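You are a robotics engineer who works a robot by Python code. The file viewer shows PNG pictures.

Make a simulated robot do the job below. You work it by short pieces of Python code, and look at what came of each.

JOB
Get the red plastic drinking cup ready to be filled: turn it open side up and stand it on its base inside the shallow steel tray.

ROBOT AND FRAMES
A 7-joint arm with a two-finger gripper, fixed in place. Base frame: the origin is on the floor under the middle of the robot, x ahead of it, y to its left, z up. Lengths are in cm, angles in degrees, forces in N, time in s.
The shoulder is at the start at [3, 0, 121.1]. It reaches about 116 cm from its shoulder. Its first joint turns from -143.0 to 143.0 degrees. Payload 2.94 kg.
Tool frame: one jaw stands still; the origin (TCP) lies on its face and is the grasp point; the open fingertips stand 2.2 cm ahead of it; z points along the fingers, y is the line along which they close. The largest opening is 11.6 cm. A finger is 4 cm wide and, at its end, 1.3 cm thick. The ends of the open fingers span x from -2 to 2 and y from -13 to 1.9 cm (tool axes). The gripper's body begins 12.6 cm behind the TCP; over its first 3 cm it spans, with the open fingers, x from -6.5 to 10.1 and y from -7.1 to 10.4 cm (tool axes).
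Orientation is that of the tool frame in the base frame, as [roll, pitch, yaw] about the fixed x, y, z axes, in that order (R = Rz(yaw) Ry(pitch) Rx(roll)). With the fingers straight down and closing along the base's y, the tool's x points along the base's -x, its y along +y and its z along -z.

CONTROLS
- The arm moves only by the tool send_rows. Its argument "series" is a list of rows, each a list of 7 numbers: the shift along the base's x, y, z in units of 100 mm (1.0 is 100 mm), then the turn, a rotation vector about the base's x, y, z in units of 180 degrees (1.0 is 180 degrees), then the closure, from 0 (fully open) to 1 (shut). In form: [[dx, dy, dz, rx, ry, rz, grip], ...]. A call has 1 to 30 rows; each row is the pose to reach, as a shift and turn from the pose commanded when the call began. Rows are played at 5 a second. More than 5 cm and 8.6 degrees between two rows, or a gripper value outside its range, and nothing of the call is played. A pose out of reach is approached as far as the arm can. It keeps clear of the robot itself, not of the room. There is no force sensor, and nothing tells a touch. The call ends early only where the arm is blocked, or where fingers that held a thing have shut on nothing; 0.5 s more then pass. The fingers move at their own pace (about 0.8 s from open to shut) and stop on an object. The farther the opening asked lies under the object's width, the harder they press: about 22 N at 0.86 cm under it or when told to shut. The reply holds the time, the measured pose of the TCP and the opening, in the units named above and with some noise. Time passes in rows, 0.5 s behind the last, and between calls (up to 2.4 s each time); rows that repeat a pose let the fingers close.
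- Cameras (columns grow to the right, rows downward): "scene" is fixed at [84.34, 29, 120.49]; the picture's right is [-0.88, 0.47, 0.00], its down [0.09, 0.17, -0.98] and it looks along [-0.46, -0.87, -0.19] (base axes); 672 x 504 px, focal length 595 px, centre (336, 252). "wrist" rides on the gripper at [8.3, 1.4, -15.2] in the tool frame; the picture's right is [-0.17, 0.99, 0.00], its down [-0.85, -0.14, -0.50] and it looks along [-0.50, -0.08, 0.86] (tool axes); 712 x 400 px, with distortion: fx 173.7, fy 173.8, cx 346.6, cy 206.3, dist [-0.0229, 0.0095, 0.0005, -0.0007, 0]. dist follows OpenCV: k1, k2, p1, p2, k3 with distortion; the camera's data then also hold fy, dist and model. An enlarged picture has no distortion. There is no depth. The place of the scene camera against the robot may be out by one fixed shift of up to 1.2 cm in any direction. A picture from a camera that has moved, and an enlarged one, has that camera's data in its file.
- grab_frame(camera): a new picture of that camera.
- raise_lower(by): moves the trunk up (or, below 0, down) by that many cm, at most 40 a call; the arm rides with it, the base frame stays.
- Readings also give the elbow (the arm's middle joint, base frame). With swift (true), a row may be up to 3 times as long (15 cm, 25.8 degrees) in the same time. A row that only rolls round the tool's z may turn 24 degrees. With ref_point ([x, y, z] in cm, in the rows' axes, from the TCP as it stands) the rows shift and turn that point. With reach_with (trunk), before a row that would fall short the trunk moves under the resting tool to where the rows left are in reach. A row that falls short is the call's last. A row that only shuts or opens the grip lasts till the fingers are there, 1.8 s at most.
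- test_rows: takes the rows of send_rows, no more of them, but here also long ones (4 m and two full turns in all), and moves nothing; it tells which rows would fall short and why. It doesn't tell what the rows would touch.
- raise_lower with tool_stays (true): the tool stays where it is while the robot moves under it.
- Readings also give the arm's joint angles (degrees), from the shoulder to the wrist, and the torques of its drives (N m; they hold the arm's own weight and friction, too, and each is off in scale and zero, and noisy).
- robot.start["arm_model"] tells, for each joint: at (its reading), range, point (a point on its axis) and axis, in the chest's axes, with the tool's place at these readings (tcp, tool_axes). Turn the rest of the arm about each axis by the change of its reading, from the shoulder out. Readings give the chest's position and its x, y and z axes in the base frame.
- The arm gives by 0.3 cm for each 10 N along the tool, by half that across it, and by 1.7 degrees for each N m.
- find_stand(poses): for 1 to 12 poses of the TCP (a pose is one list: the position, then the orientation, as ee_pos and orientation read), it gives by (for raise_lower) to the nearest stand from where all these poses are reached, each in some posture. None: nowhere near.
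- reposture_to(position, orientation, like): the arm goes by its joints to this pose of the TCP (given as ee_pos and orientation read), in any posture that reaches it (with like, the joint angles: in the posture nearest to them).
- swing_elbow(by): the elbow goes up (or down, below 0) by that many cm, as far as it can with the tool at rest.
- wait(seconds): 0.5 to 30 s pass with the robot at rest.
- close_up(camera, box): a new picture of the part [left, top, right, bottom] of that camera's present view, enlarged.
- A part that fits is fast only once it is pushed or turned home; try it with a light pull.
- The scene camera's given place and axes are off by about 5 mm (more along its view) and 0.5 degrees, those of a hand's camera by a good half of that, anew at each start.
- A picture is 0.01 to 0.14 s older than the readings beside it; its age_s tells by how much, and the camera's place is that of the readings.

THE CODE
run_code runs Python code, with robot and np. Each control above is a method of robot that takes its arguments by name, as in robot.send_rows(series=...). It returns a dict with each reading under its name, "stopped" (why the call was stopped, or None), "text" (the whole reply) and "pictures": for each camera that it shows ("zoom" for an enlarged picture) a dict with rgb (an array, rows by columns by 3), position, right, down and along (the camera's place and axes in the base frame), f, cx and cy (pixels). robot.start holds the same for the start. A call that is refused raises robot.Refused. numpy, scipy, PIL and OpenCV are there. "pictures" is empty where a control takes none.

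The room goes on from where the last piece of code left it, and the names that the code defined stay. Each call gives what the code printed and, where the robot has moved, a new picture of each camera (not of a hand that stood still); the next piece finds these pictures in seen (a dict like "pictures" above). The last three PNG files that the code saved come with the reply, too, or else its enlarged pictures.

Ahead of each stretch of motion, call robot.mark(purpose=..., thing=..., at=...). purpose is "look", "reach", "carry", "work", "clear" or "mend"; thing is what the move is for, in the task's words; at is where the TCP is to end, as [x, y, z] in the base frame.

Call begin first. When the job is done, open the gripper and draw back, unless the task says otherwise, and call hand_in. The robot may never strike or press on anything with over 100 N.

Request:
begin()

```text
The code runs in /workdir/runs/start0.
t: 0.0
ee_pos: [14.92, -48.52, 125.03]
orientation: [179.8, 0.0, 180.0]
finger_gap: 11.6
joint angles: [65.3, 8.5, 10.4, 21.4, -20.0, 22.9, -67.1]
joint torques: [-1.48, -17.91, -2.95, -6.09, -0.13, -0.14, -0.04]
elbow: [7.17, -30.39, 167.34]
trunk travel left (down, up): [-38.9, 10.1]
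chest position: [0.04, -0.28, 129.46]
chest axes: [[1.0, 0.0002, -0.0005], [-0.0002, 1.0, 0.0018], [0.0005, -0.0018, 1.0]]
at 0 s; pictures: scene, wrist
```

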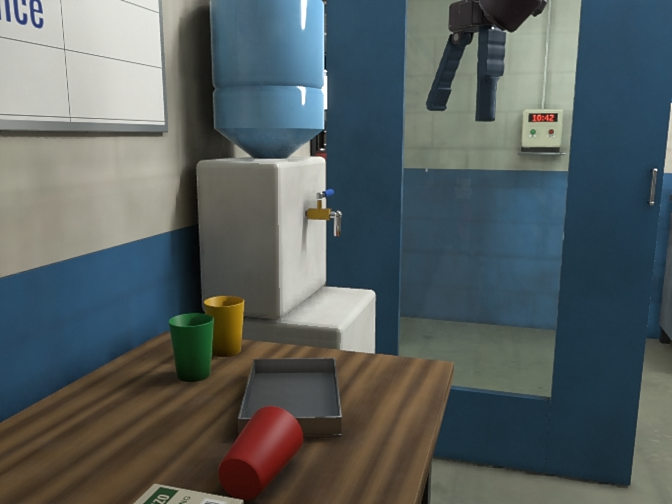

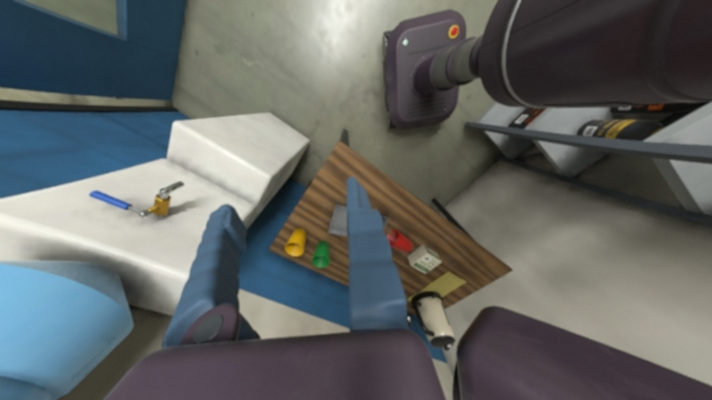

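```python
s=robot.start
for k,v in s.items():
    if k!='pictures': print(k,v)
for c,p in s['pictures'].items():
    print(c,{k:v for k,v in p.items() if k!='rgb'})
z1=robot.close_up(camera='scene',box=[200,390,340,504])
print({k:v for k,v in z1['pictures']['zoom'].items() if k!='rgb'}, z1['pictures']['zoom']['rgb'].shape)
z2=robot.close_up(camera='scene',box=[150,280,380,460])
z3=robot.close_up(camera='wrist',box=[330,190,470,300])
```

```text
stopped None
text t: 0.0
ee_pos: [14.92, -48.52, 125.03]
orientation: [179.8, 0.0, 180.0]
finger_gap: 11.6
joint angles: [65.3, 8.5, 10.4, 21.4, -20.0, 22.9, -67.1]
joint torques: [-1.48, -17.91, -2.95, -6.09, -0.13, -0.14, -0.04]
elbow: [7.17, -30.39, 167.34]
trunk travel left (down, up): [-38.9, 10.1]
chest position: [0.04, -0.28, 129.46]
chest axes: [[1.0, 0.0002, -0.0005], [-0.0002, 1.0, 0.0018], [0.0005, -0.0018, 1.0]]
t 0.0
ee_pos [14.92, -48.52, 125.03]
orientation [179.8, 0.0, 180.0]
finger_gap 11.6
joint angles [65.3, 8.5, 10.4, 21.4, -20.0, 22.9, -67.1]
joint torques [-1.48, -17.91, -2.95, -6.09, -0.13, -0.14, -0.04]
elbow [7.17, -30.39, 167.34]
trunk travel left (down, up) [-38.9, 10.1]
chest position [0.04, -0.28, 129.46]
chest axes [[1.0, 0.0002, -0.0005], [-0.0002, 1.0, 0.0018], [0.0005, -0.0018, 1.0]]
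arm_model {'at': [65.34, 8.51, 10.36, 21.37, -20.05, 22.88, -67.07], 'range': [[-141.0, 141.0], [-24.0, 37.0], [-36.0, 36.0], [-17.0, 37.0], [-164.0, 164.0], [-39.0, 39.0], [-172.0, 172.0]], 'point': [[2.94, 0.22, -8.4], [4.18, -2.47, 13.37], [5.49, -8.26, 25.58], [7.23, -29.97, 37.77], [9.71, -35.82, 35.3], [14.87, -48.02, 22.08], [14.87, -48.04, 16.08]], 'axis': [[0.0005, -0.0018, -1.0], [2.7264, 1.2518, -0.0009], [0.7535, -1.6416, -0.8587], [3.6539, 1.0092, 1.2769], [0.3635, -0.8586, -0.3615], [2.7625, 1.1699, -0.0012], [0.0007, -0.0027, -1.0]], 'slides': [False, False, False, False, False, False, False], 'tcp': [14.89, -48.09, -4.22], 'tool_axes': [[-1.0, -0.0004, -0.0007], [-0.0004, 1.0, -0.0027], [0.0007, -0.0027, -1.0]]}
scene {'position': array([ 84.34,  29.  , 120.49]), 'right': array([-0.8818,  0.4715,  0.    ]), 'down': array([ 0.0889,  0.1663, -0.9821]), 'along': array([-0.4631, -0.866 , -0.1886]), 'f': 595.1, 'cx': 336.0, 'cy': 252.0, 'age_s': 0.103}
wrist {'position': array([  6.69, -47.03, 140.15]), 'right': array([1.649e-01, 9.863e-01, 5.000e-04]), 'down': array([ 0.8536, -0.143 ,  0.5009]), 'along': array([ 0.4941, -0.0822, -0.8655]), 'f': 173.7, 'cx': 346.6, 'cy': 206.3, 'fy': 173.8, 'dist': array([-0.0229,  0.0095,  0.0005, -0.0007,  0.    ]), 'model': 'radial', 'age_s': 0.042}
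{'position': array([ 84.34,  29.  , 120.49]), 'right': array([-0.8818,  0.4715,  0.    ]), 'down': array([ 0.0889,  0.1663, -0.9821]), 'along': array([-0.4631, -0.866 , -0.1886]), 'f': 2630.8, 'cx': 627.8, 'cy': -610.1, 'age_s': 0.103} (504, 672, 3)
at 0 s; pictures: 002_zoom.png, 003_zoom.png, 004_zoom.png
```

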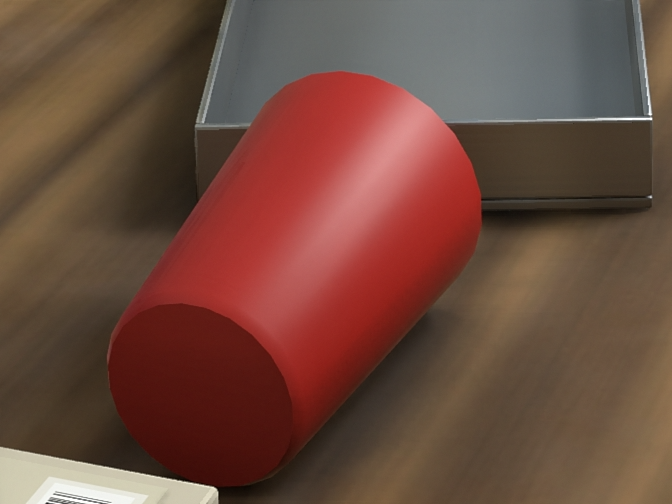

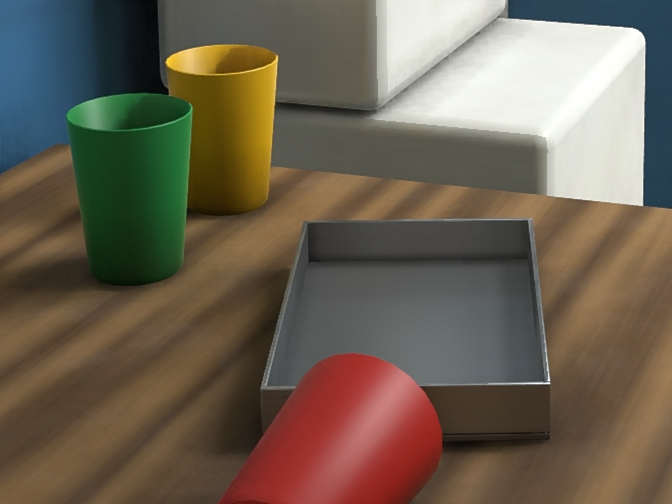

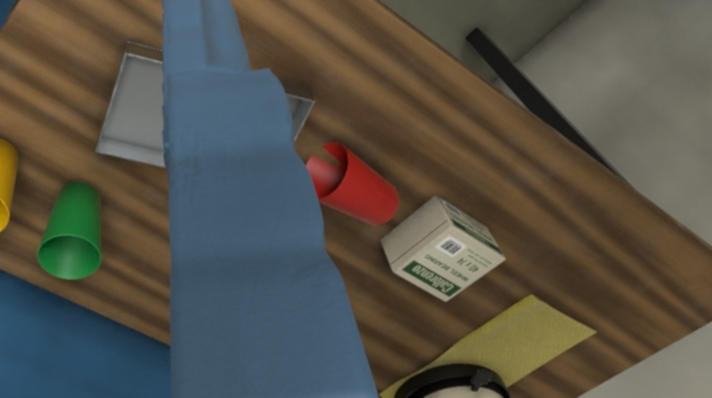

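```python
from PIL import Image
import cv2
z4=robot.close_up(camera='wrist',box=[378,215,438,260])
z5=robot.close_up(camera='wrist',box=[260,130,420,290])
z6=robot.close_up(camera='scene',box=[100,420,280,504])
for z in (z2,z3,z4,z5,z6): print({k:v for k,v in z['pictures']['zoom'].items() if k!='rgb'})
```

```text
{'position': array([ 84.34,  29.  , 120.49]), 'right': array([-0.8818,  0.4715,  0.    ]), 'down': array([ 0.0889,  0.1663, -0.9821]), 'along': array([-0.4631, -0.866 , -0.1886]), 'f': 1666.2, 'cx': 534.8, 'cy': -78.4, 'age_s': 0.103}
{'position': array([  6.69, -47.03, 140.15]), 'right': array([1.649e-01, 9.863e-01, 5.000e-04]), 'down': array([ 0.8536, -0.143 ,  0.5009]), 'along': array([ 0.4941, -0.0822, -0.8655]), 'f': 620.6, 'cx': 162.3, 'cy': 58.8, 'age_s': 0.042}
{'position': array([  6.69, -47.03, 140.15]), 'right': array([1.649e-01, 9.863e-01, 5.000e-04]), 'down': array([ 0.8536, -0.143 ,  0.5009]), 'along': array([ 0.4941, -0.0822, -0.8655]), 'f': 1524.1, 'cx': -186.2, 'cy': -76.4, 'age_s': 0.042}
{'position': array([  6.69, -47.03, 140.15]), 'right': array([1.649e-01, 9.863e-01, 5.000e-04]), 'down': array([ 0.8536, -0.143 ,  0.5009]), 'along': array([ 0.4941, -0.0822, -0.8655]), 'f': 428.6, 'cx': 372.2, 'cy': 189.7, 'age_s': 0.042}
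{'position': array([ 84.34,  29.  , 120.49]), 'right': array([-0.8818,  0.4715,  0.    ]), 'down': array([ 0.0889,  0.1663, -0.9821]), 'along': array([-0.4631, -0.866 , -0.1886]), 'f': 2221.6, 'cx': 881.1, 'cy': -436.8, 'age_s': 0.103}
at 0 s; pictures: 005_zoom.png, 006_zoom.png, 007_zoom.png
```

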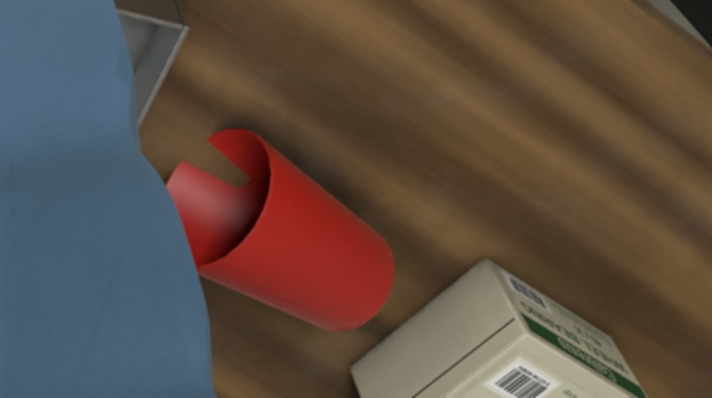

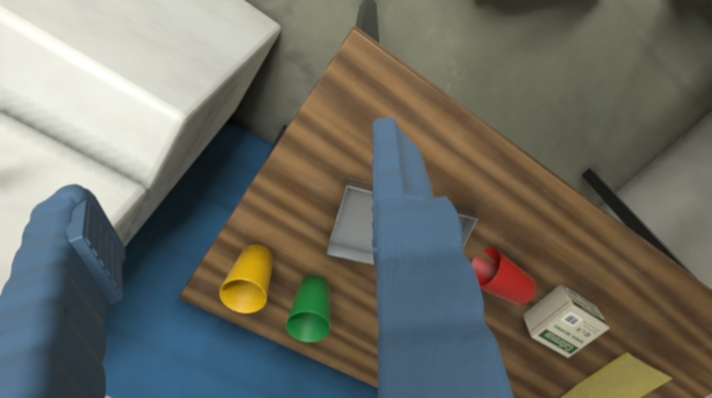

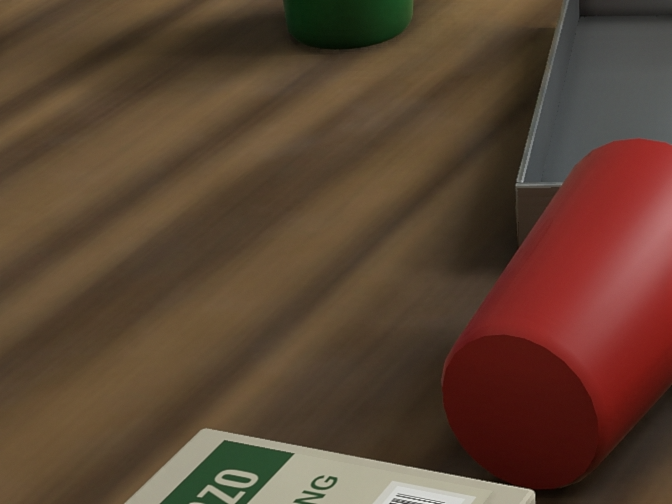

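```python
def ray(p,u,v):
    if 'dist' in p and p.get('dist') is not None:
        K=np.array([[p['f'],0,p['cx']],[0,p['fy'],p['cy']],[0,0,1]])
        x,y=cv2.undistortPoints(np.array([[[u,v]]],float),K,np.array(p['dist']))[0,0]
    else:
        x=(u-p['cx'])/p['f']; y=(v-p['cy'])/p['f']
    d=np.array(p['along'])+x*np.array(p['right'])+y*np.array(p['down'])
    return np.array(p['position'],float), d/np.linalg.norm(d)
def tri(*rs):
    A=np.zeros((3,3));b=np.zeros(3)
    for o,d in rs:
        M=np.eye(3)-np.outer(d,d);A+=M;b+=M@o
    X=np.linalg.solve(A,b)
    return X.round(2),[round(float(np.linalg.norm(np.cross(X-o,d))),2) for o,d in rs]
def onz(p,u,v,z):
    o,d=ray(p,u,v); return (o+d*(z-o[2])/d[2]).round(2)
def proj(p,X):
    X=np.atleast_2d(np.array(X,float))-p['position']
    x=X@p['right']/(X@p['along']); y=X@p['down']/(X@p['along'])
    if p.get('dist') is not None:
        k1,k2,p1,p2,k3=p['dist']; r2=x*x+y*y; f=1+k1*r2+k2*r2**2+k3*r2**3
        x,y=x*f+2*p1*x*y+p2*(r2+2*x*x), y*f+p1*(r2+2*y*y)+2*p2*x*y
    return np.stack([p['cx']+p['f']*x,p['cy']+p.get('fy',p['f'])*y],1)
Z1,Z2,Z3,Z4,Z5,Z6=[z['pictures']['zoom'] for z in (z1,z2,z3,z4,z5,z6)]
S0=s['pictures']['scene'];W0=s['pictures']['wrist']
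print('table corner near robot',tri(ray(S0,453.5,362),ray(Z5,354,27)))
print('table corner wall',tri(ray(Z2,57,144),ray(Z5,180,295)))
print('tray far right top',tri(ray(Z2,533,219),ray(Z3,125,53)))
print('tray far left top',tri(ray(Z2,304,222),ray(Z3,96,152)))
print('tray near right top',tri(ray(Z2,549,383),ray(Z4,187,27)))
print('box top corner',tri(ray(Z6,204,429),ray(Z3,445,302)), tri(ray(Z6,204,429),ray(Z3,394,271)))
print('box top corner2',tri(ray(Z6,534,489),ray(Z4,520,317)))
print('green rim', tri(ray(Z2,130,112),ray(Z3,69,257)))
print('yellow rim', tri(ray(Z2,222,59),ray(Z5,243,296)))
```

```text
table corner near robot (array([ 16.38, -51.39,  80.12]), [0.56, 0.56])
table corner wall (array([ 58.98, -93.36,  79.76]), [0.9, 0.9])
tray far right top (array([ 38.34, -56.49,  83.02]), [0.41, 0.41])
tray far left top (array([ 50.97, -62.46,  82.99]), [0.49, 0.49])
tray near right top (array([ 47.85, -36.96,  82.95]), [0.42, 0.42])
box top corner (array([ 75.6 , -23.23,  89.01]), [0.12, 0.12]) (array([ 74.29, -28.43,  85.33]), [0.48, 0.48])
box top corner2 (array([ 66.87, -21.91,  84.92]), [0.7, 0.7])
green rim (array([ 60.15, -67.02,  89.99]), [0.54, 0.54])
yellow rim (array([ 51.7 , -75.51,  90.07]), [0.57, 0.57])
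at 0 s; pictures: none, as the robot has not moved
```

```python
from scipy.optimize import least_squares
from scipy.spatial.transform import Rotation as Rot
from scipy.spatial import ConvexHull
def redmask(rgb):
    r=rgb.astype(float)
    m=(r[...,0]>1.0*r[...,1]+12)&((r[...,1]-r[...,2])<0.17*(r[...,0]-r[...,2])+1)
    m=cv2.morphologyEx(m.astype(np.uint8),cv2.MORPH_OPEN,np.ones((3,3),np.uint8))
    n,l,st,_=cv2.connectedComponentsWithStats(m)
    k=1+np.argmax(st[1:,4]); return (l==k).astype(np.uint8)
def contour(m):
    c,_=cv2.findContours(m,cv2.RETR_EXTERNAL,cv2.CHAIN_APPROX_NONE)
    return max(c,key=len)[:,0,:].astype(float)
def circ(c,a,r,n=72):
    a=a/np.linalg.norm(a); u=np.cross(a,[0.3,0.2,0.9]);u/=np.linalg.norm(u);v=np.cross(a,u)
    t=np.linspace(0,2*np.pi,n,endpoint=False)
    return c+r*(np.outer(np.cos(t),u)+np.outer(np.sin(t),v))
def hulld(P,pts):
    h=ConvexHull(P); return (pts@h.equations[:,:2].T+h.equations[:,2]).max(1)
c1=contour(redmask(Z1['rgb'])); c4=contour(redmask(Z4['rgb']))
c4=c4[~((c4[:,0]<255)&(c4[:,1]>138)&(c4[:,1]<275))]
def cupgeom(q,zt):
    bx,by,yaw,rb,rt,L=q
    al=np.arctan((rt-rb)/L)
    a=np.array([np.cos(yaw)*np.cos(al),np.sin(yaw)*np.cos(al),np.sin(al)])
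    b=np.array([bx,by,zt+rb*np.cos(al)])
    return b,a,rb,rt,L
def cuppts(b,a,rb,rt,L): return np.vstack([circ(b,a,rb),circ(b+a*L,a,rt)])
def draw(p,pts,cs=None,name='o.png'):
    im=p['rgb'].copy()
    for u,v in proj(p,pts): cv2.circle(im,(int(round(u)),int(round(v))),1,(0,255,255),-1)
    if cs is not None:
        for u,v in cs: im[int(v),int(u)]=(255,255,0)
    Image.fromarray(im).save(name)
for nm,P,c in (('a',Z1,c1),('b',Z4,c4)):
    f=lambda q: hulld(proj(P,cuppts(*cupgeom(q,80.0))),c)
    r=least_squares(f,[62,-25,-2.0,2.8,3.8,11],loss='soft_l1')
    print(r.x.round(2),np.degrees(r.x[2]),np.abs(r.fun).mean())
    draw(P,cuppts(*cupgeom(r.x,80)),c,nm+'.png')
for uv in ((487,260),(351,367)): print('box bottom',onz(Z4,*uv,80))
for uv in ((451,219),(506,259),(445,302),(394,271)): print('box top',onz(Z3,*uv,85))
```

```text
[ 75.2  -21.21  -2.42   0.85   3.74  23.18] -138.39166229646105 9.659416027080113
[ 64.43 -29.39  -2.41   2.66   3.64   9.95] -138.03829770003912 0.36340075349120043
box bottom [ 66.89 -21.38  80.  ]
box bottom [ 73.61 -28.32  80.  ]
box top [ 65.98 -21.57  85.  ]
box top [ 74.16 -14.28  85.  ]
box top [ 81.19 -21.39  85.  ]
box top [ 74.04 -28.19  85.  ]
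at 0 s; pictures: a.png, b.png
```

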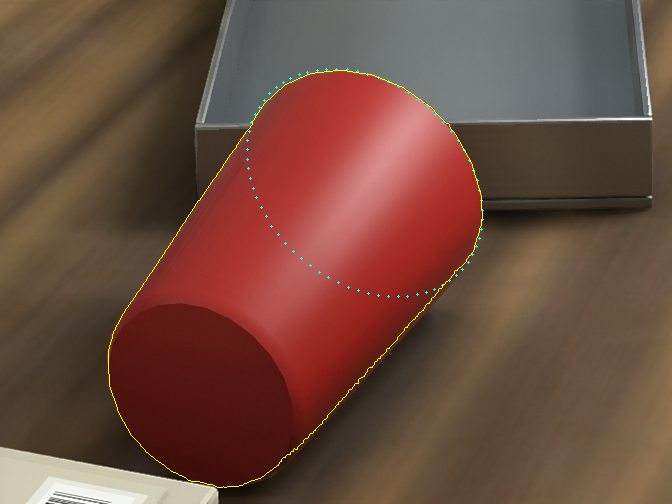

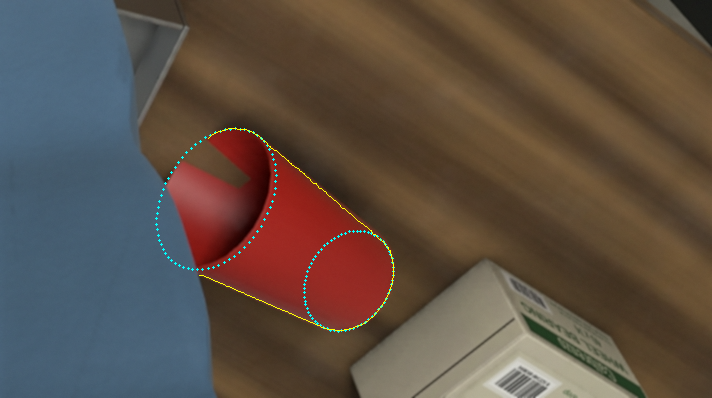

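```python
rimpts=np.array([[262,143],[270,165],[268,195],[255,225],[235,248],[215,260]],float)
f=lambda q: hulld(proj(Z1,cuppts(*cupgeom(q,80.0))),c1)
r=least_squares(f,[64.4,-29.4,-2.41,2.66,3.64,10],loss='soft_l1')
print(r.x.round(2),np.degrees(r.x[2]),np.abs(r.fun).mean())
draw(Z1,cuppts(*cupgeom(r.x,80)),c1,'a.png')
for uv in ((533,219),(304,222),(262,388),(549,383)): print('tray top',onz(Z2,*uv,83))
print(onz(Z2,550,439,80))
print(onz(Z3,125,53,83),onz(Z3,96,152,83),onz(Z4,187,27,83))
print('table', [onz(W0,*uv,80) for uv in ((339,142),(270,249),(513,269))])
print('green',onz(Z2,137,270,80),'yellow',onz(Z2,228,203,80))
z7=robot.close_up(camera='wrist',box=[380,230,520,360]);Z7=z7['pictures']['zoom']
z8=robot.close_up(camera='scene',box=[400,0,570,130]);Z8=z8['pictures']['zoom']
Image.fromarray(Z7['rgb']).save('b.png');Image.fromarray(Z8['rgb']).save('c.png')
```

```text
[ 65.17 -29.99  -2.4    2.75   3.67   9.82] -137.676001402313 0.9182676266058313
tray top [ 38.36 -57.21  83.  ]
tray top [ 51.03 -63.41  83.  ]
tray top [ 60.57 -43.52  83.  ]
tray top [ 48.04 -37.42  83.  ]
[ 47.95 -37.45  80.  ]
[ 37.96 -56.23  83.  ] [ 50.41 -62.15  83.  ] [ 47.41 -36.75  83.  ]
table [array([ 16.41, -51.17,  80.  ]), array([ 57.88, -91.94,  80.  ]), array([91.95, 25.76, 80.  ])]
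green [ 60.29 -68.    80.  ] yellow [ 51.7  -76.63  80.  ]
at 0 s; pictures: a.png, b.png, c.png
```

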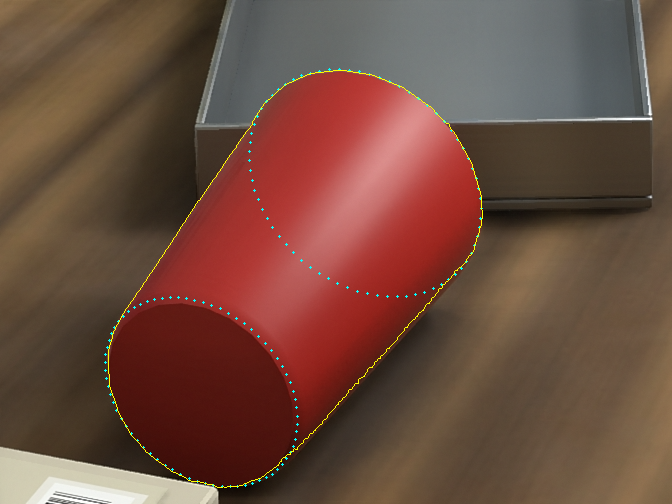

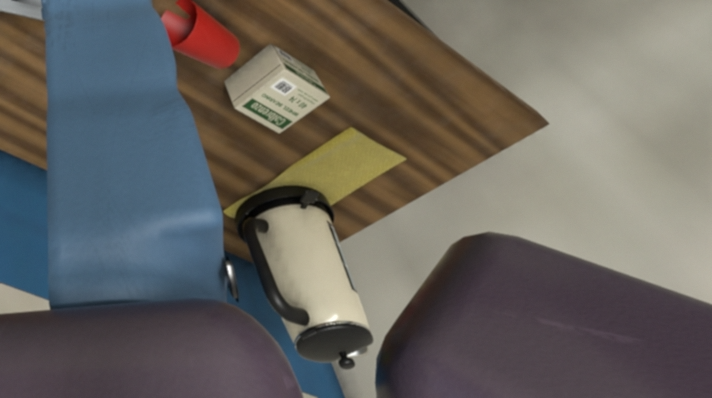

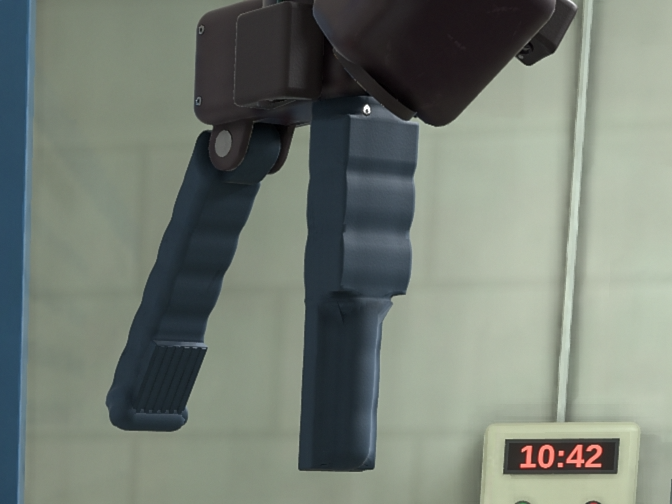

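```python
def Rof(o): return Rot.from_euler('xyz',o,degrees=True)
def eul(R): return R.as_euler('xyz',degrees=True).round(2).tolist()
def toolR(yaw_mouth,tilt):
    ah=np.array([np.cos(np.radians(yaw_mouth)),np.sin(np.radians(yaw_mouth)),0]); t=np.radians(tilt)
    z=-ah*np.sin(t)+np.array([0,0,-np.cos(t)]); x=ah*np.cos(t)+np.array([0,0,-np.sin(t)]); y=np.cross(z,x)
    return Rot.from_matrix(np.stack([x,y,z],1))
cmdP=np.array(s['ee_pos'],float); cmdR=Rof(s['orientation'])
def row(P,R,g): return [*((np.array(P)-cmdP)/10).tolist(),*((R*cmdR.inv()).as_rotvec()/np.pi).tolist(),float(g)]
b,a,rb,rt,L=cupgeom([64.6,-29.6,np.radians(-138),2.7,3.65,9.9],80)
Rg=toolR(-138,35); M=Rg.as_matrix()
G=b+a*5.8+M[:,1]*4.4+[0,0,0.7]; PRE=G-12*M[:,2]
print(G,PRE,eul(Rg))
print('kettle',onz(Z7,285,215,80))
for yw in (-138,-116,-90):
    Rp=toolR(yw,-49.5); Mp=Rp.as_matrix()
    PL=np.array([49.3,-50,86.1])+Mp[:,1]*3.4
    print(yw,robot.find_stand(poses=[[*PRE,*eul(Rg)],[*G,*eul(Rg)],[*PL,*eul(Rp)],[*(PL-12*Mp[:,2]),*eul(Rp)]])['text'])
    print(robot.test_rows(series=[row(PRE,Rg,0),row(G,Rg,0),row(G+[0,0,12],Rg,0),row(PL+[0,0,8],Rp,0),row(PL,Rp,0),row(PL-12*Mp[:,2],Rp,0)])['text'])
```

```text
[ 57.36529421 -30.19337435  83.94167479] [ 52.25028988 -34.79894493  93.77149932] [-180.0, 35.0, -138.0]
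kettle [112.37 -16.42  80.  ]
-138 by: -20.0
would fall short: row 5, 6 (row 5: joint 2 at its end (1 is at the shoulder); short by 5.6 cm and 0.0 degrees; the last pose is in reach with the trunk moved by -15.0 cm; with reach_with the robot looks for a place from which the rows are in reach)
-116 by: 0.0
every row is in reach
-90 by: 0.0
every row is in reach
at 0 s; pictures: scene, wrist
```

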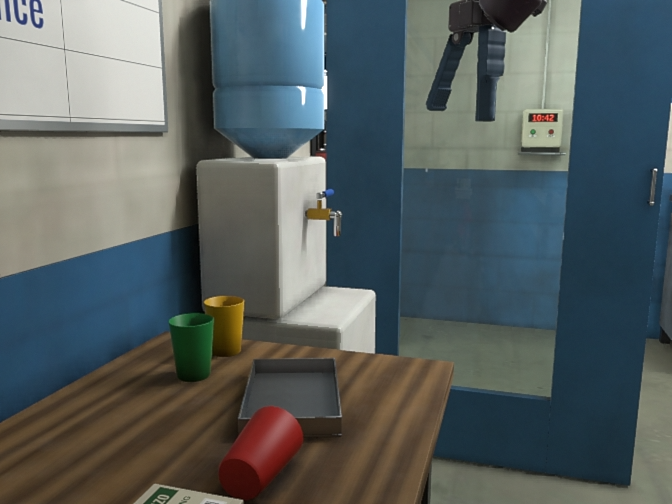

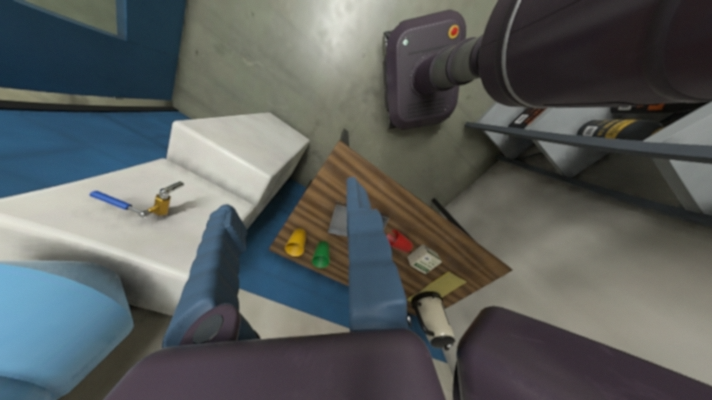

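```python
am=s['arm_model']; q0=np.array(am['at']); AX=np.array(am['axis']); PT=np.array(am['point']); RG=np.array(am['range'])
CH=np.array(s['chest position']); CA=np.array(s['chest axes']).T
def fk(q):
    R=np.eye(3);t=np.zeros(3);pts=[]
    for i in range(7):
        pts.append(R@PT[i]+t)
        Ri=Rot.from_rotvec(AX[i]*np.radians(q[i]-q0[i])).as_matrix()
        t=R@(PT[i]-Ri@PT[i])+t; R=R@Ri
    return CH+CA@(R@np.array(am['tcp'])+t), CA@R@np.array(am['tool_axes']).T, CH+np.array(pts)@CA.T
gear=np.linalg.norm(AX,axis=1)
def ik(P,R,qi):
    def f(q):
        p,Rm,_=fk(q)
        return np.r_[p-P,30*Rot.from_matrix(Rm@R.as_matrix().T).as_rotvec(),0.02*(q-qi)*gear]
    r=least_squares(f,qi,bounds=(RG[:,0],RG[:,1])); return r.x,np.linalg.norm(r.fun[:6])
def interp(P0,R0,P1,R1,u): return P0+(P1-P0)*u, Rot.from_rotvec((R1*R0.inv()).as_rotvec()*u)*R0
for yw in (-110,-95):
    Rp=toolR(yw,-49.5); Mp=Rp.as_matrix(); PL=np.array([49.3,-50,86.1])+Mp[:,1]*3.4
    W=[(cmdP,cmdR),(PRE,Rg),(G,Rg),(G+[0,0,10],Rg),(PL+[0,0,8],Rp),(PL,Rp),(PL-8*Mp[:,2]+[0,0,8],Rp)]
    q=q0.copy(); print(yw)
    for i in range(len(W)-1):
        for k,u in enumerate(np.linspace(0,1,9)[1:]):
            q,e=ik(*interp(*W[i],*W[i+1],u),q)
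            if k==7 or (i==3 and k%2): print(i,u,q.round(0),round(e,2),'elbow',fk(q)[2][3].round(0),'wrist',fk(q)[2][5].round(0))
```

```text
-110
0 1.0 [  41.   30.    8.    5.   35.   26. -109.] 0.41 elbow [ 26. -29. 129.] wrist [ 41. -44. 116.]
1 1.0 [  38.   35.    5.    2.   39.   23. -102.] 4.24 elbow [ 26. -24. 122.] wrist [ 43. -36. 108.]
2 1.0 [ 39.  32.   5.   2.  36.  27. -97.] 0.2 elbow [ 28. -26. 127.] wrist [ 46. -40. 116.]
3 0.25 [ 35.  28.   4.   5.  14.  24. -96.] 0.09 elbow [ 32. -25. 133.] wrist [ 49. -39. 119.]
3 0.5 [ 30.  28.   3.   5.  -8.  23. -89.] 0.02 elbow [ 35. -22. 134.] wrist [ 52. -35. 120.]
3 0.75 [ 26.  30.   1.   3. -30.  24. -83.] 0.11 elbow [ 36. -19. 129.] wrist [ 53. -32. 117.]
3 1.0 [ 26.  33.  -1.   2. -52.  25. -78.] 1.4 elbow [ 34. -16. 124.] wrist [ 51. -29. 112.]
4 1.0 [ 27.  35.  -1.   2. -53.  22. -72.] 4.93 elbow [ 32. -15. 121.] wrist [ 48. -28. 106.]
5 1.0 [ 20.  29.  -1.   9. -52.  24. -65.] 0.09 elbow [ 39. -13. 132.] wrist [ 55. -24. 116.]
-95
0 1.0 [  41.   30.    8.    5.   35.   26. -109.] 0.41 elbow [ 26. -29. 129.] wrist [ 41. -44. 116.]
1 1.0 [  38.   35.    5.    2.   39.   23. -102.] 4.24 elbow [ 26. -24. 122.] wrist [ 43. -36. 108.]
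2 1.0 [ 39.  32.   5.   2.  36.  27. -97.] 0.2 elbow [ 28. -26. 127.] wrist [ 46. -40. 116.]
3 0.25 [  37.   28.    3.    6.   15.   23. -101.] 0.09 elbow [ 32. -26. 134.] wrist [ 48. -39. 119.]
3 0.5 [ 33.  26.   1.   9.  -7.  19. -95.] 0.04 elbow [ 35. -24. 136.] wrist [ 50. -35. 120.]
3 0.75 [ 30.  27.  -1.  10. -35.  17. -81.] 0.06 elbow [ 37. -20. 135.] wrist [ 50. -32. 117.]
3 1.0 [ 28.  30.  -2.  11. -67.  17. -61.] 0.08 elbow [ 36. -17. 130.] wrist [ 48. -30. 111.]
4 1.0 [ 29.  36.  -2.   3. -59.  18. -78.] 2.1 elbow [ 31. -15. 120.] wrist [ 46. -29. 105.]
5 1.0 [ -4.  26.  20.  16. -87.  16. -51.] 0.05 elbow [ 39. -12. 137.] wrist [ 48. -24. 116.]
at 0 s; pictures: none, as the robot has not moved
```

```python
CH0=np.array(s['chest position'])
def ik(P,R,qi):
    def f(q):
        p,Rm,_=fk(q)
        return np.r_[p-P,30*Rot.from_matrix(Rm@R.as_matrix().T).as_rotvec(),0.005*(q-qi)*gear]
    r=least_squares(f,qi,bounds=(RG[:,0],RG[:,1])); return r.x,np.linalg.norm(r.fun[:6])
for dz in (-20,-25):
  CH=CH0+[0,0,dz]
  for yw in (-110,-95):
    Rp=toolR(yw,-49.5); Mp=Rp.as_matrix(); PL=np.array([49.3,-50,86.1])+Mp[:,1]*3.4
    W=[(cmdP+[0,0,dz],cmdR),(PRE,Rg),(G,Rg),(G+[0,0,10],Rg),(PL+[0,0,8],Rp),(PL,Rp),(PL-8*Mp[:,2]+[0,0,8],Rp)]
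    q=q0.copy(); print(dz,yw)
    for i in range(len(W)-1):
        for k,u in enumerate(np.linspace(0,1,9)[1:]):
            q,e=ik(*interp(*W[i],*W[i+1],u),q)
            if k==7 or (i==3 and k==3): print(i,u,q.round(0),round(e,2),'elbow',fk(q)[2][3].round(0),'wrist',fk(q)[2][5].round(0))
print('cooler corner',tri(ray(S0,374,291),ray(W0,270,113)),tri(ray(S0,339,330),ray(W0,309,139)),tri(ray(S0,374,291),ray(W0,309,139)))
print('tap',tri(ray(S0,318,213),ray(W0,161,205)))
```

```text
-20 -110
0 1.0 [  33.   18.   17.   13.   16.   26. -108.] 0.0 elbow [ 26. -31. 130.] wrist [ 41. -45. 115.]
1 1.0 [  27.   24.   16.   10.   26.   24. -108.] 0.0 elbow [ 31. -28. 121.] wrist [ 46. -40. 105.]
2 1.0 [  28.   19.   16.   13.   18.   24. -103.] 0.0 elbow [ 29. -28. 130.] wrist [ 46. -40. 115.]
3 0.5 [ 27.  18.   6.  13. -15.  24. -88.] 0.0 elbow [ 35. -22. 133.] wrist [ 52. -35. 120.]
3 1.0 [ 29.  21.  -4.  15. -50.  23. -67.] 0.0 elbow [ 39. -17. 127.] wrist [ 53. -30. 111.]
4 1.0 [ 29.  25.  -4.  12. -52.  23. -65.] 0.0 elbow [ 39. -18. 120.] wrist [ 53. -30. 103.]
5 1.0 [ 23.  18.  -5.  17. -46.  24. -65.] 0.0 elbow [ 39. -13. 132.] wrist [ 55. -24. 116.]
-20 -95
0 1.0 [  33.   18.   17.   13.   16.   26. -108.] 0.0 elbow [ 26. -31. 130.] wrist [ 41. -45. 115.]
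1 1.0 [  27.   24.   16.   10.   26.   24. -108.] 0.0 elbow [ 31. -28. 121.] wrist [ 46. -40. 105.]
2 1.0 [  28.   19.   16.   13.   18.   24. -103.] 0.0 elbow [ 29. -28. 130.] wrist [ 46. -40. 115.]
3 0.5 [ 28.  17.   6.  14. -15.  21. -95.] 0.0 elbow [ 34. -23. 135.] wrist [ 50. -35. 120.]
3 1.0 [ 36.  19. -12.  19. -53.  16. -61.] 0.0 elbow [ 38. -16. 130.] wrist [ 48. -30. 111.]
4 1.0 [ 38.  23. -13.  17. -58.  16. -56.] 0.0 elbow [ 38. -17. 123.] wrist [ 48. -30. 103.]
5 1.0 [ 28.  16. -12.  22. -47.  16. -60.] 0.0 elbow [ 38. -11. 135.] wrist [ 48. -24. 116.]
-25 -110
0 1.0 [  34.   16.   17.   13.   13.   27. -104.] 0.0 elbow [ 25. -30. 128.] wrist [ 41. -45. 115.]
1 1.0 [  26.   21.   17.   12.   21.   24. -106.] 0.0 elbow [ 30. -28. 120.] wrist [ 46. -40. 105.]
2 1.0 [ 28.  17.  16.  13.  15.  25. -99.] 0.0 elbow [ 28. -28. 128.] wrist [ 46. -40. 115.]
3 0.5 [ 28.  16.   5.  13. -15.  25. -89.] 0.0 elbow [ 34. -22. 131.] wrist [ 52. -35. 120.]
3 1.0 [ 30.  18.  -6.  16. -47.  23. -70.] 0.0 elbow [ 38. -17. 126.] wrist [ 53. -30. 111.]
4 1.0 [ 31.  22.  -6.  14. -49.  23. -66.] 0.0 elbow [ 39. -17. 120.] wrist [ 53. -30. 103.]
5 1.0 [ 24.  16.  -6.  17. -43.  25. -70.] 0.0 elbow [ 38. -12. 131.] wrist [ 55. -24. 116.]
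-25 -95
0 1.0 [  34.   16.   17.   13.   13.   27. -104.] 0.0 elbow [ 25. -30. 128.] wrist [ 41. -45. 115.]
1 1.0 [  26.   21.   17.   12.   21.   24. -106.] 0.0 elbow [ 30. -28. 120.] wrist [ 46. -40. 105.]
2 1.0 [ 28.  17.  16.  13.  15.  25. -99.] 0.0 elbow [ 28. -28. 128.] wrist [ 46. -40. 115.]
3 0.5 [ 28.  15.   6.  15. -15.  22. -96.] 0.0 elbow [ 33. -22. 133.] wrist [ 50. -35. 120.]
3 1.0 [ 36.  17. -12.  20. -48.  16. -68.] 0.0 elbow [ 37. -16. 129.] wrist [ 48. -30. 111.]
4 1.0 [ 38.  20. -14.  19. -52.  16. -60.] 0.0 elbow [ 38. -17. 122.] wrist [ 48. -30. 103.]
5 1.0 [ 28.  14. -12.  22. -43.  17. -67.] 0.0 elbow [ 37. -10. 134.] wrist [ 48. -24. 116.]
cooler corner (array([ 11.25, -73.24,  86.19]), [8.18, 8.18]) (array([ 22.03, -66.17,  80.57]), [9.73, 9.73]) (array([ 18.71, -63.02,  89.4 ]), [7.28, 7.28])
tap (array([ 20.76, -97.99, 102.23]), [0.73, 0.73])
at 0 s; pictures: none, as the robot has not moved
```

```python
from scipy.interpolate import CubicSpline
cmdG=0.0
def ease(u): return 0.5-0.5*np.cos(np.pi*u)
def play(poses,grips,**kw):
    global cmdP,cmdR,cmdG
    rows=[row(P,R,g) for (P,R),g in zip(poses,grips)]
    r=robot.send_rows(series=rows,**kw)
    cmdP,cmdR=np.array(poses[-1][0]),poses[-1][1]; cmdG=grips[-1]
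    print(r['text']); print('stopped',r['stopped'],'cmd',cmdP.round(2),eul(cmdR))
    return r
def seg(P0,R0,P1,R1,v=4.0,w=7.0,nmin=3):
    d=np.linalg.norm(P1-P0); an=np.degrees((R1*R0.inv()).magnitude())
    n=max(nmin,int(np.ceil(np.pi/2*max(d/v,an/w))))
    return [interp(P0,R0,P1,R1,ease(k/n)) for k in range(1,n+1)]
robot.mark(purpose='reach',thing='red plastic drinking cup',at=G.round(1).tolist())
r0=robot.raise_lower(by=-20); print(r0['text'])
cmdP=np.array(r0['ee_pos'],float); cmdR=Rof(r0['orientation'])
ps=seg(cmdP,cmdR,PRE,Rg)
t=robot.test_rows(series=[row(P,R,0) for P,R in ps]+[row(G,Rg,0)]); print(t['text'])
if r0['stopped'] is None and 'every row' in t['text']:
    r1=play(ps,[0]*len(ps))
```

```text
t: 3.1
ee_pos: [14.91, -48.39, 105.02]
orientation: [179.8, 0.0, -179.9]
finger_gap: 11.6
joint angles: [65.4, 8.5, 10.3, 21.3, -19.8, 23.0, -67.2]
joint torques: [-0.97, -17.92, -3.07, -5.35, -0.05, -0.02, 0.03]
elbow: [7.59, -30.27, 147.34]
trunk travel left (down, up): [-18.9, 30.1]
chest position: [0.02, -0.23, 109.36]
chest axes: [[1.0, 0.0, -0.0005], [0.0, 1.0, 0.0018], [0.0005, -0.0018, 1.0]]
every row is in reach
t: 7.3
ee_pos: [52.23, -34.74, 93.93]
orientation: [-180.0, 35.2, -138.4]
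finger_gap: 11.6
joint angles: [22.4, 16.8, 26.3, 14.6, 3.5, 23.1, -107.9]
joint torques: [-0.87, -19.16, -5.35, -3.91, 1.32, 0.14, -0.02]
elbow: [25.46, -33.37, 131.54]
joints allow a turn about the tool's z of: [290.0, -60.0]
trunk travel left (down, up): [-18.9, 30.1]
chest position: [0.17, -0.25, 109.27]
chest axes: [[1.0, 0.0001, -0.0014], [-0.0001, 1.0, 0.0017], [0.0014, -0.0017, 1.0]]
stopped None cmd [ 52.25 -34.8   93.77] [-180.0, 35.0, -138.0]
at 7 s; pictures: scene, wrist
```

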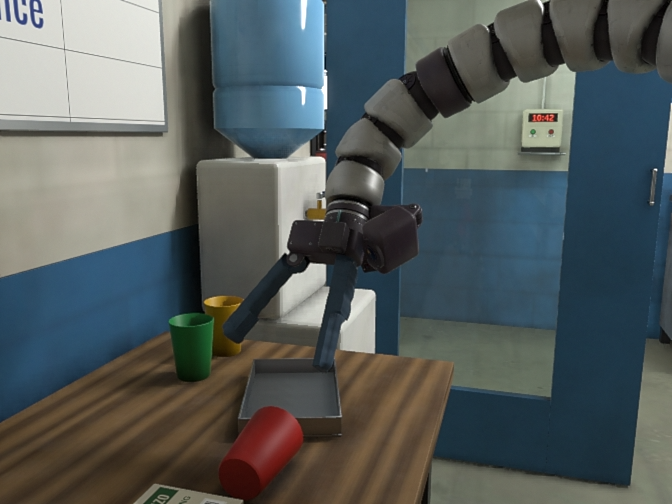

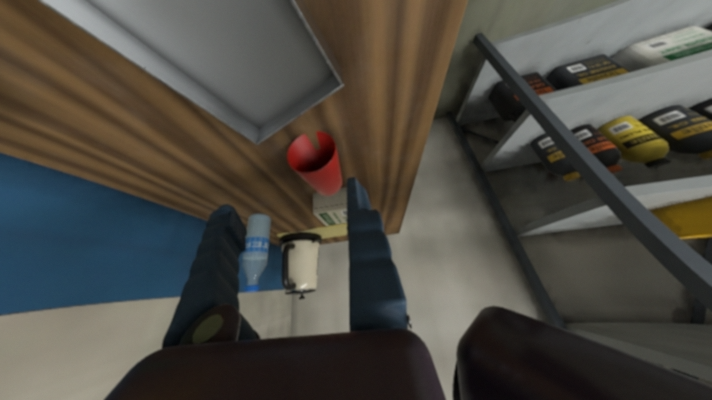

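```python
W1=seen['wrist'];S1=seen['scene']
Y1=robot.close_up(camera='wrist',box=[260,125,380,200])['pictures']['zoom']
Y2=robot.close_up(camera='wrist',box=[220,60,380,150])['pictures']['zoom']
Y3=robot.close_up(camera='scene',box=[200,190,440,380])['pictures']['zoom']
for z in (Y1,Y2,Y3): print({k:v for k,v in z.items() if k!='rgb'})
```

```text
{'position': array([ 39.79, -44.04, 101.49]), 'right': array([-0.5524,  0.828 ,  0.0953]), 'down': array([0.3994, 0.1627, 0.9022]), 'along': array([ 0.7315,  0.5365, -0.4207]), 'f': 913.1, 'cx': 496.9, 'cy': 430.7, 'age_s': 0.029}
{'position': array([ 39.79, -44.04, 101.49]), 'right': array([-0.5524,  0.828 ,  0.0953]), 'down': array([0.3994, 0.1627, 0.9022]), 'along': array([ 0.7315,  0.5365, -0.4207]), 'f': 752.5, 'cx': 560.0, 'cy': 642.4, 'age_s': 0.029}
{'position': array([ 84.34,  29.  , 120.49]), 'right': array([-0.8818,  0.4715,  0.    ]), 'down': array([ 0.0889,  0.1663, -0.9821]), 'along': array([-0.4631, -0.866 , -0.1886]), 'f': 1578.5, 'cx': 378.4, 'cy': 164.5, 'age_s': 0.09}
at 7 s; pictures: 021_zoom.png, 022_zoom.png, 023_zoom.png
```

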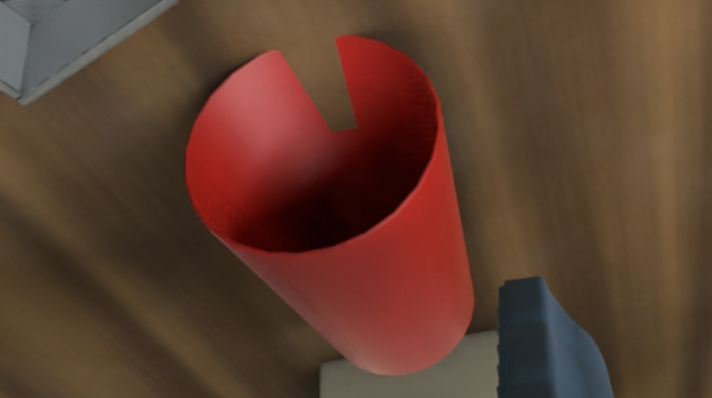

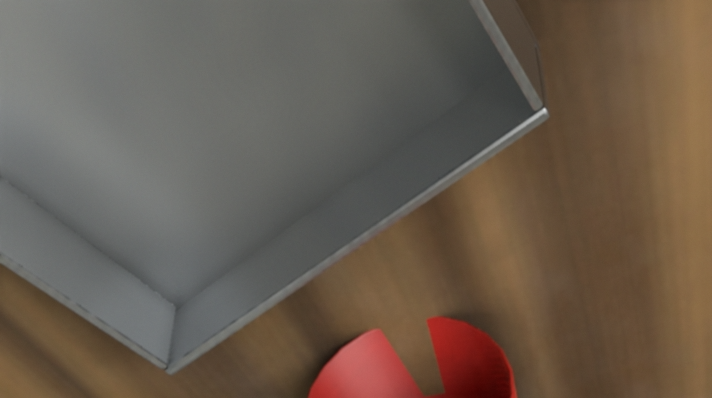

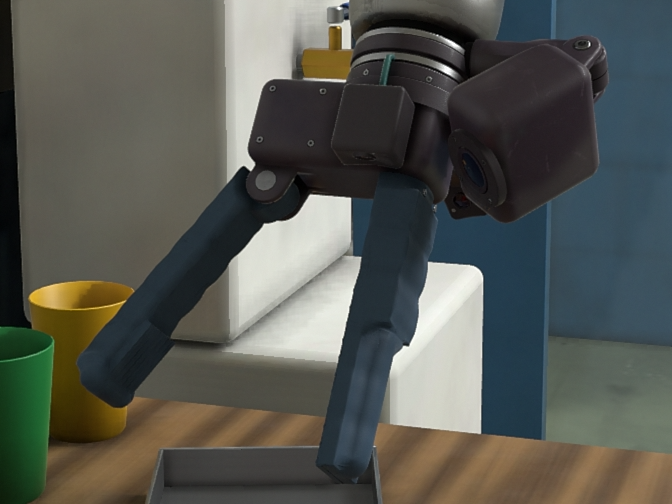

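```python
print('tray near right',tri(ray(Y2,548,113),ray(Z4,187,27)),tri(ray(Y2,548,113),ray(Z2,549,383)))
print('tray near left',tri(ray(Y2,169,374),ray(Z2,262,388)))
print('notch',tri(ray(Y1,336,38),ray(Z4,208,139)),tri(ray(Y1,278,50),ray(Z4,182,160)),tri(ray(Y1,356,128),ray(Z4,250,179)),tri(ray(Y1,333,131),ray(Z4,239,187)))
cy1=contour(redmask(Y1['rgb'])); cy1=cy1[~((cy1[:,0]>272)&(cy1[:,0]<362)&(cy1[:,1]<140))]
rim1=np.array([[212,230],[247,247],[290,253],[335,245],[370,230],[397,210],[420,180],[436,145],[440,110]],float)
def adj(p,dt=(0,0,0),dr=(0,0,0)):
    q=dict(p); B=np.stack([p['right'],p['down'],p['along']],1)
    B2=B@Rot.from_rotvec(np.radians(dr)).as_matrix()
    q['right'],q['down'],q['along']=B2.T; q['position']=p['position']+B@np.array(dt); return q
def dirv(yaw,el): return np.array([np.cos(yaw)*np.cos(el),np.sin(yaw)*np.cos(el),np.sin(el)])
pairs=[[('s',S0,453.5,362),('w',Z5,354,27)],[('s',Z2,533,219),('w',Z3,125,53)],[('s',Z2,304,222),('w',Z3,96,152)],
 [('s',Z2,549,383),('w',Z4,187,27),('w',Y2,548,113)],[('s',Z2,262,388),('w',Y2,169,374)],[('s',Z6,204,429),('w',Z3,394,271)],
 [('w',Y1,336,38),('w',Z4,208,139)],[('w',Y1,278,50),('w',Z4,182,160)],[('w',Y1,356,128),('w',Z4,250,179)],[('w',Y1,333,131),('w',Z4,239,187)]]
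X0=np.array([tri(*[ray(p,u,v) for _,p,u,v in pr])[0] for pr in pairs])
def F(x):
    cam={'s':lambda p:adj(p,x[8:11],x[11:14]),'w':lambda p:adj(p,x[14:17],x[17:20])}
    bb=x[:3];aa=dirv(x[3],x[4]);pts=cuppts(bb,aa,*x[5:8])
    res=[hulld(proj(cam['s'](Z1),pts),c1[::20])/2.5,hulld(proj(cam['w'](Z4),pts),c4[::10])/2,hulld(proj(cam['w'](Y1),pts),cy1[::15])/2,
         hulld(proj(cam['w'](Y1),pts[72:]),rim1)/2, x[8:11]/0.8,x[11:14]/0.4,x[14:17]/0.25,x[17:20]/0.3]
    for pr,X in zip(pairs,x[20:].reshape(-1,3)):
        for k,p,u,v in pr: res.append((proj(cam[k](p),X)[0]-[u,v])/1.5)
    return np.concatenate(res)
rr=least_squares(F,np.r_[b,np.radians(-138),0.096,2.7,3.65,9.9,np.zeros(12),X0.ravel()],loss='soft_l1')
x=rr.x; print(x[:3].round(2),np.degrees(x[3:5]),x[5:8].round(2),x[8:20].round(2),np.abs(rr.fun).mean()); print(x[20:].reshape(-1,3).round(2))
XC=x.copy()
SC=lambda p:adj(p,XC[8:11],XC[11:14]); WC=lambda p:adj(p,XC[14:17],XC[17:20])
draw(WC(Y1),cuppts(x[:3],dirv(x[3],x[4]),*x[5:8]),cy1,'a.png')
Pm=np.array(r1['ee_pos']);Rm=Rof(r1['orientation'])
tp=np.array([[0,0,0],[2,0,2.2],[-2,0,2.2],[2,1.3,2.2],[-2,1.3,2.2],[0,0,2.2],[0,-11.6,0]])
im=Y3['rgb'].copy()
for u,v in proj(SC(Y3),Pm+Rm.apply(tp)): cv2.circle(im,(int(u),int(v)),2,(255,255,0),-1)
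Image.fromarray(im).save('b.png')
im=Y1['rgb'].copy()
for u,v in proj(WC(Y1),Pm+Rm.apply(tp)): cv2.circle(im,(int(u),int(v)),2,(255,255,0),-1)
Image.fromarray(im).save('c.png')
```

```text
tray near right (array([ 48.29, -36.49,  81.84]), [0.06, 0.06]) (array([ 47.98, -37.04,  83.11]), [0.23, 0.23])
tray near left (array([ 60.54, -43.04,  83.03]), [0.25, 0.25])
notch (array([ 57.98, -35.12,  78.39]), [0.15, 0.15]) (array([ 58.91, -36.57,  78.72]), [0.19, 0.19]) (array([ 60.31, -33.3 ,  79.2 ]), [0.18, 0.18]) (array([ 60.82, -33.87,  79.14]), [0.2, 0.2])
[ 64.98 -29.34  82.8 ] [-136.84682968    3.33937901] [2.7  3.66 9.85] [ 0.12  0.28  0.37 -0.14  0.23  0.18  0.04  0.05 -0.01 -0.26  0.01  0.16] 0.37011882617234154
[[ 16.44 -51.05  79.75]
 [ 38.37 -56.23  82.85]
 [ 50.92 -62.24  82.94]
 [ 47.98 -36.69  82.89]
 [ 60.42 -42.8   82.96]
 [ 74.28 -28.31  85.49]
 [ 57.37 -35.38  79.61]
 [ 58.31 -36.77  79.91]
 [ 60.12 -33.42  79.88]
 [ 60.68 -33.96  79.77]]
at 7 s; pictures: a.png, b.png, c.png
```

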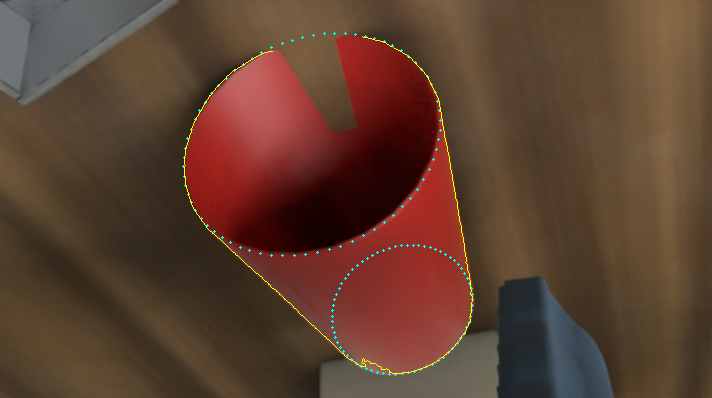

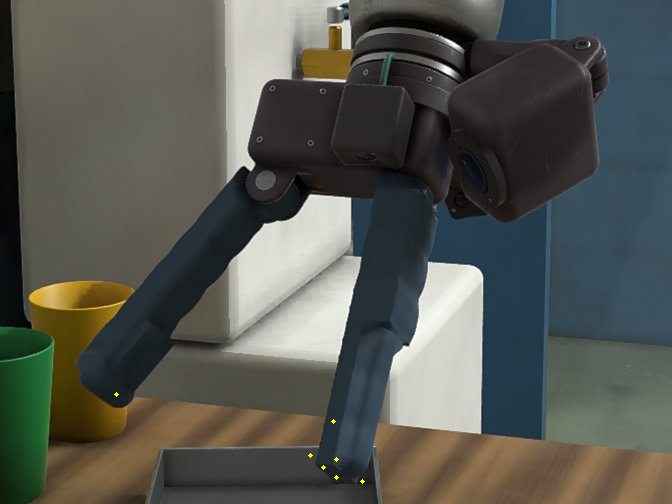

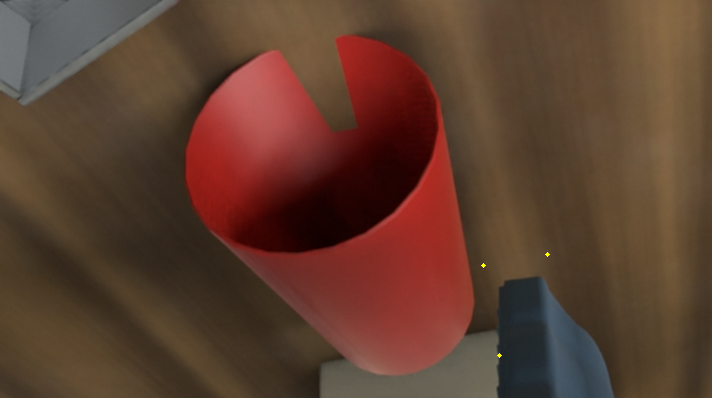

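```python
b=XC[:3];a=dirv(XC[3],XC[4]);rb,rt,L=XC[5:8]
Rg=toolR(-137,35); M=Rg.as_matrix()
GA=b+a*5.6+[0,0,0.4]
G=GA+M[:,1]*3.5
n=8; ps=[];gs=[]
for k in range(1,n+1):
    P,R=interp(cmdP,cmdR,GA+M[:,1]*4.3,Rg,ease(k/n))
    lat={6:0.1,7:0.4,8:0.7}.get(k,0)
    ps.append((P-M[:,1]*lat,R)); gs.append({5:0.05,6:0.12,7:0.2,8:0.28}.get(k,0))
for g in (0.36,0.44,0.56): ps.append((G,Rg)); gs.append(g)
robot.mark(purpose='reach',thing='red plastic drinking cup',at=G.round(1).tolist())
r2=play(ps,gs)
Y4=robot.close_up(camera='wrist',box=[220,130,420,260])['pictures']['zoom']
Y5=robot.close_up(camera='scene',box=[170,350,370,504])['pictures']['zoom']
```

```text
t: 10.6
ee_pos: [58.65, -30.7, 83.61]
orientation: [179.7, 35.1, -137.4]
finger_gap: 6.66
joint angles: [13.2, 22.2, 26.6, 12.8, 17.0, 21.4, -113.9]
joint torques: [-1.65, -20.65, -3.97, -3.75, 1.37, 0.38, -0.04]
elbow: [33.15, -30.68, 123.93]
joints allow a turn about the tool's z of: [290.0, -50.0]
trunk travel left (down, up): [-18.9, 30.1]
chest position: [0.21, -0.24, 109.27]
chest axes: [[1.0, 0.0, -0.0018], [0.0, 1.0, 0.0016], [0.0018, -0.0016, 1.0]]
stopped None cmd [ 58.51 -30.61  83.53] [-180.0, 35.0, -137.0]
at 11 s; pictures: scene, wrist, 025_zoom.png, 026_zoom.png
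```

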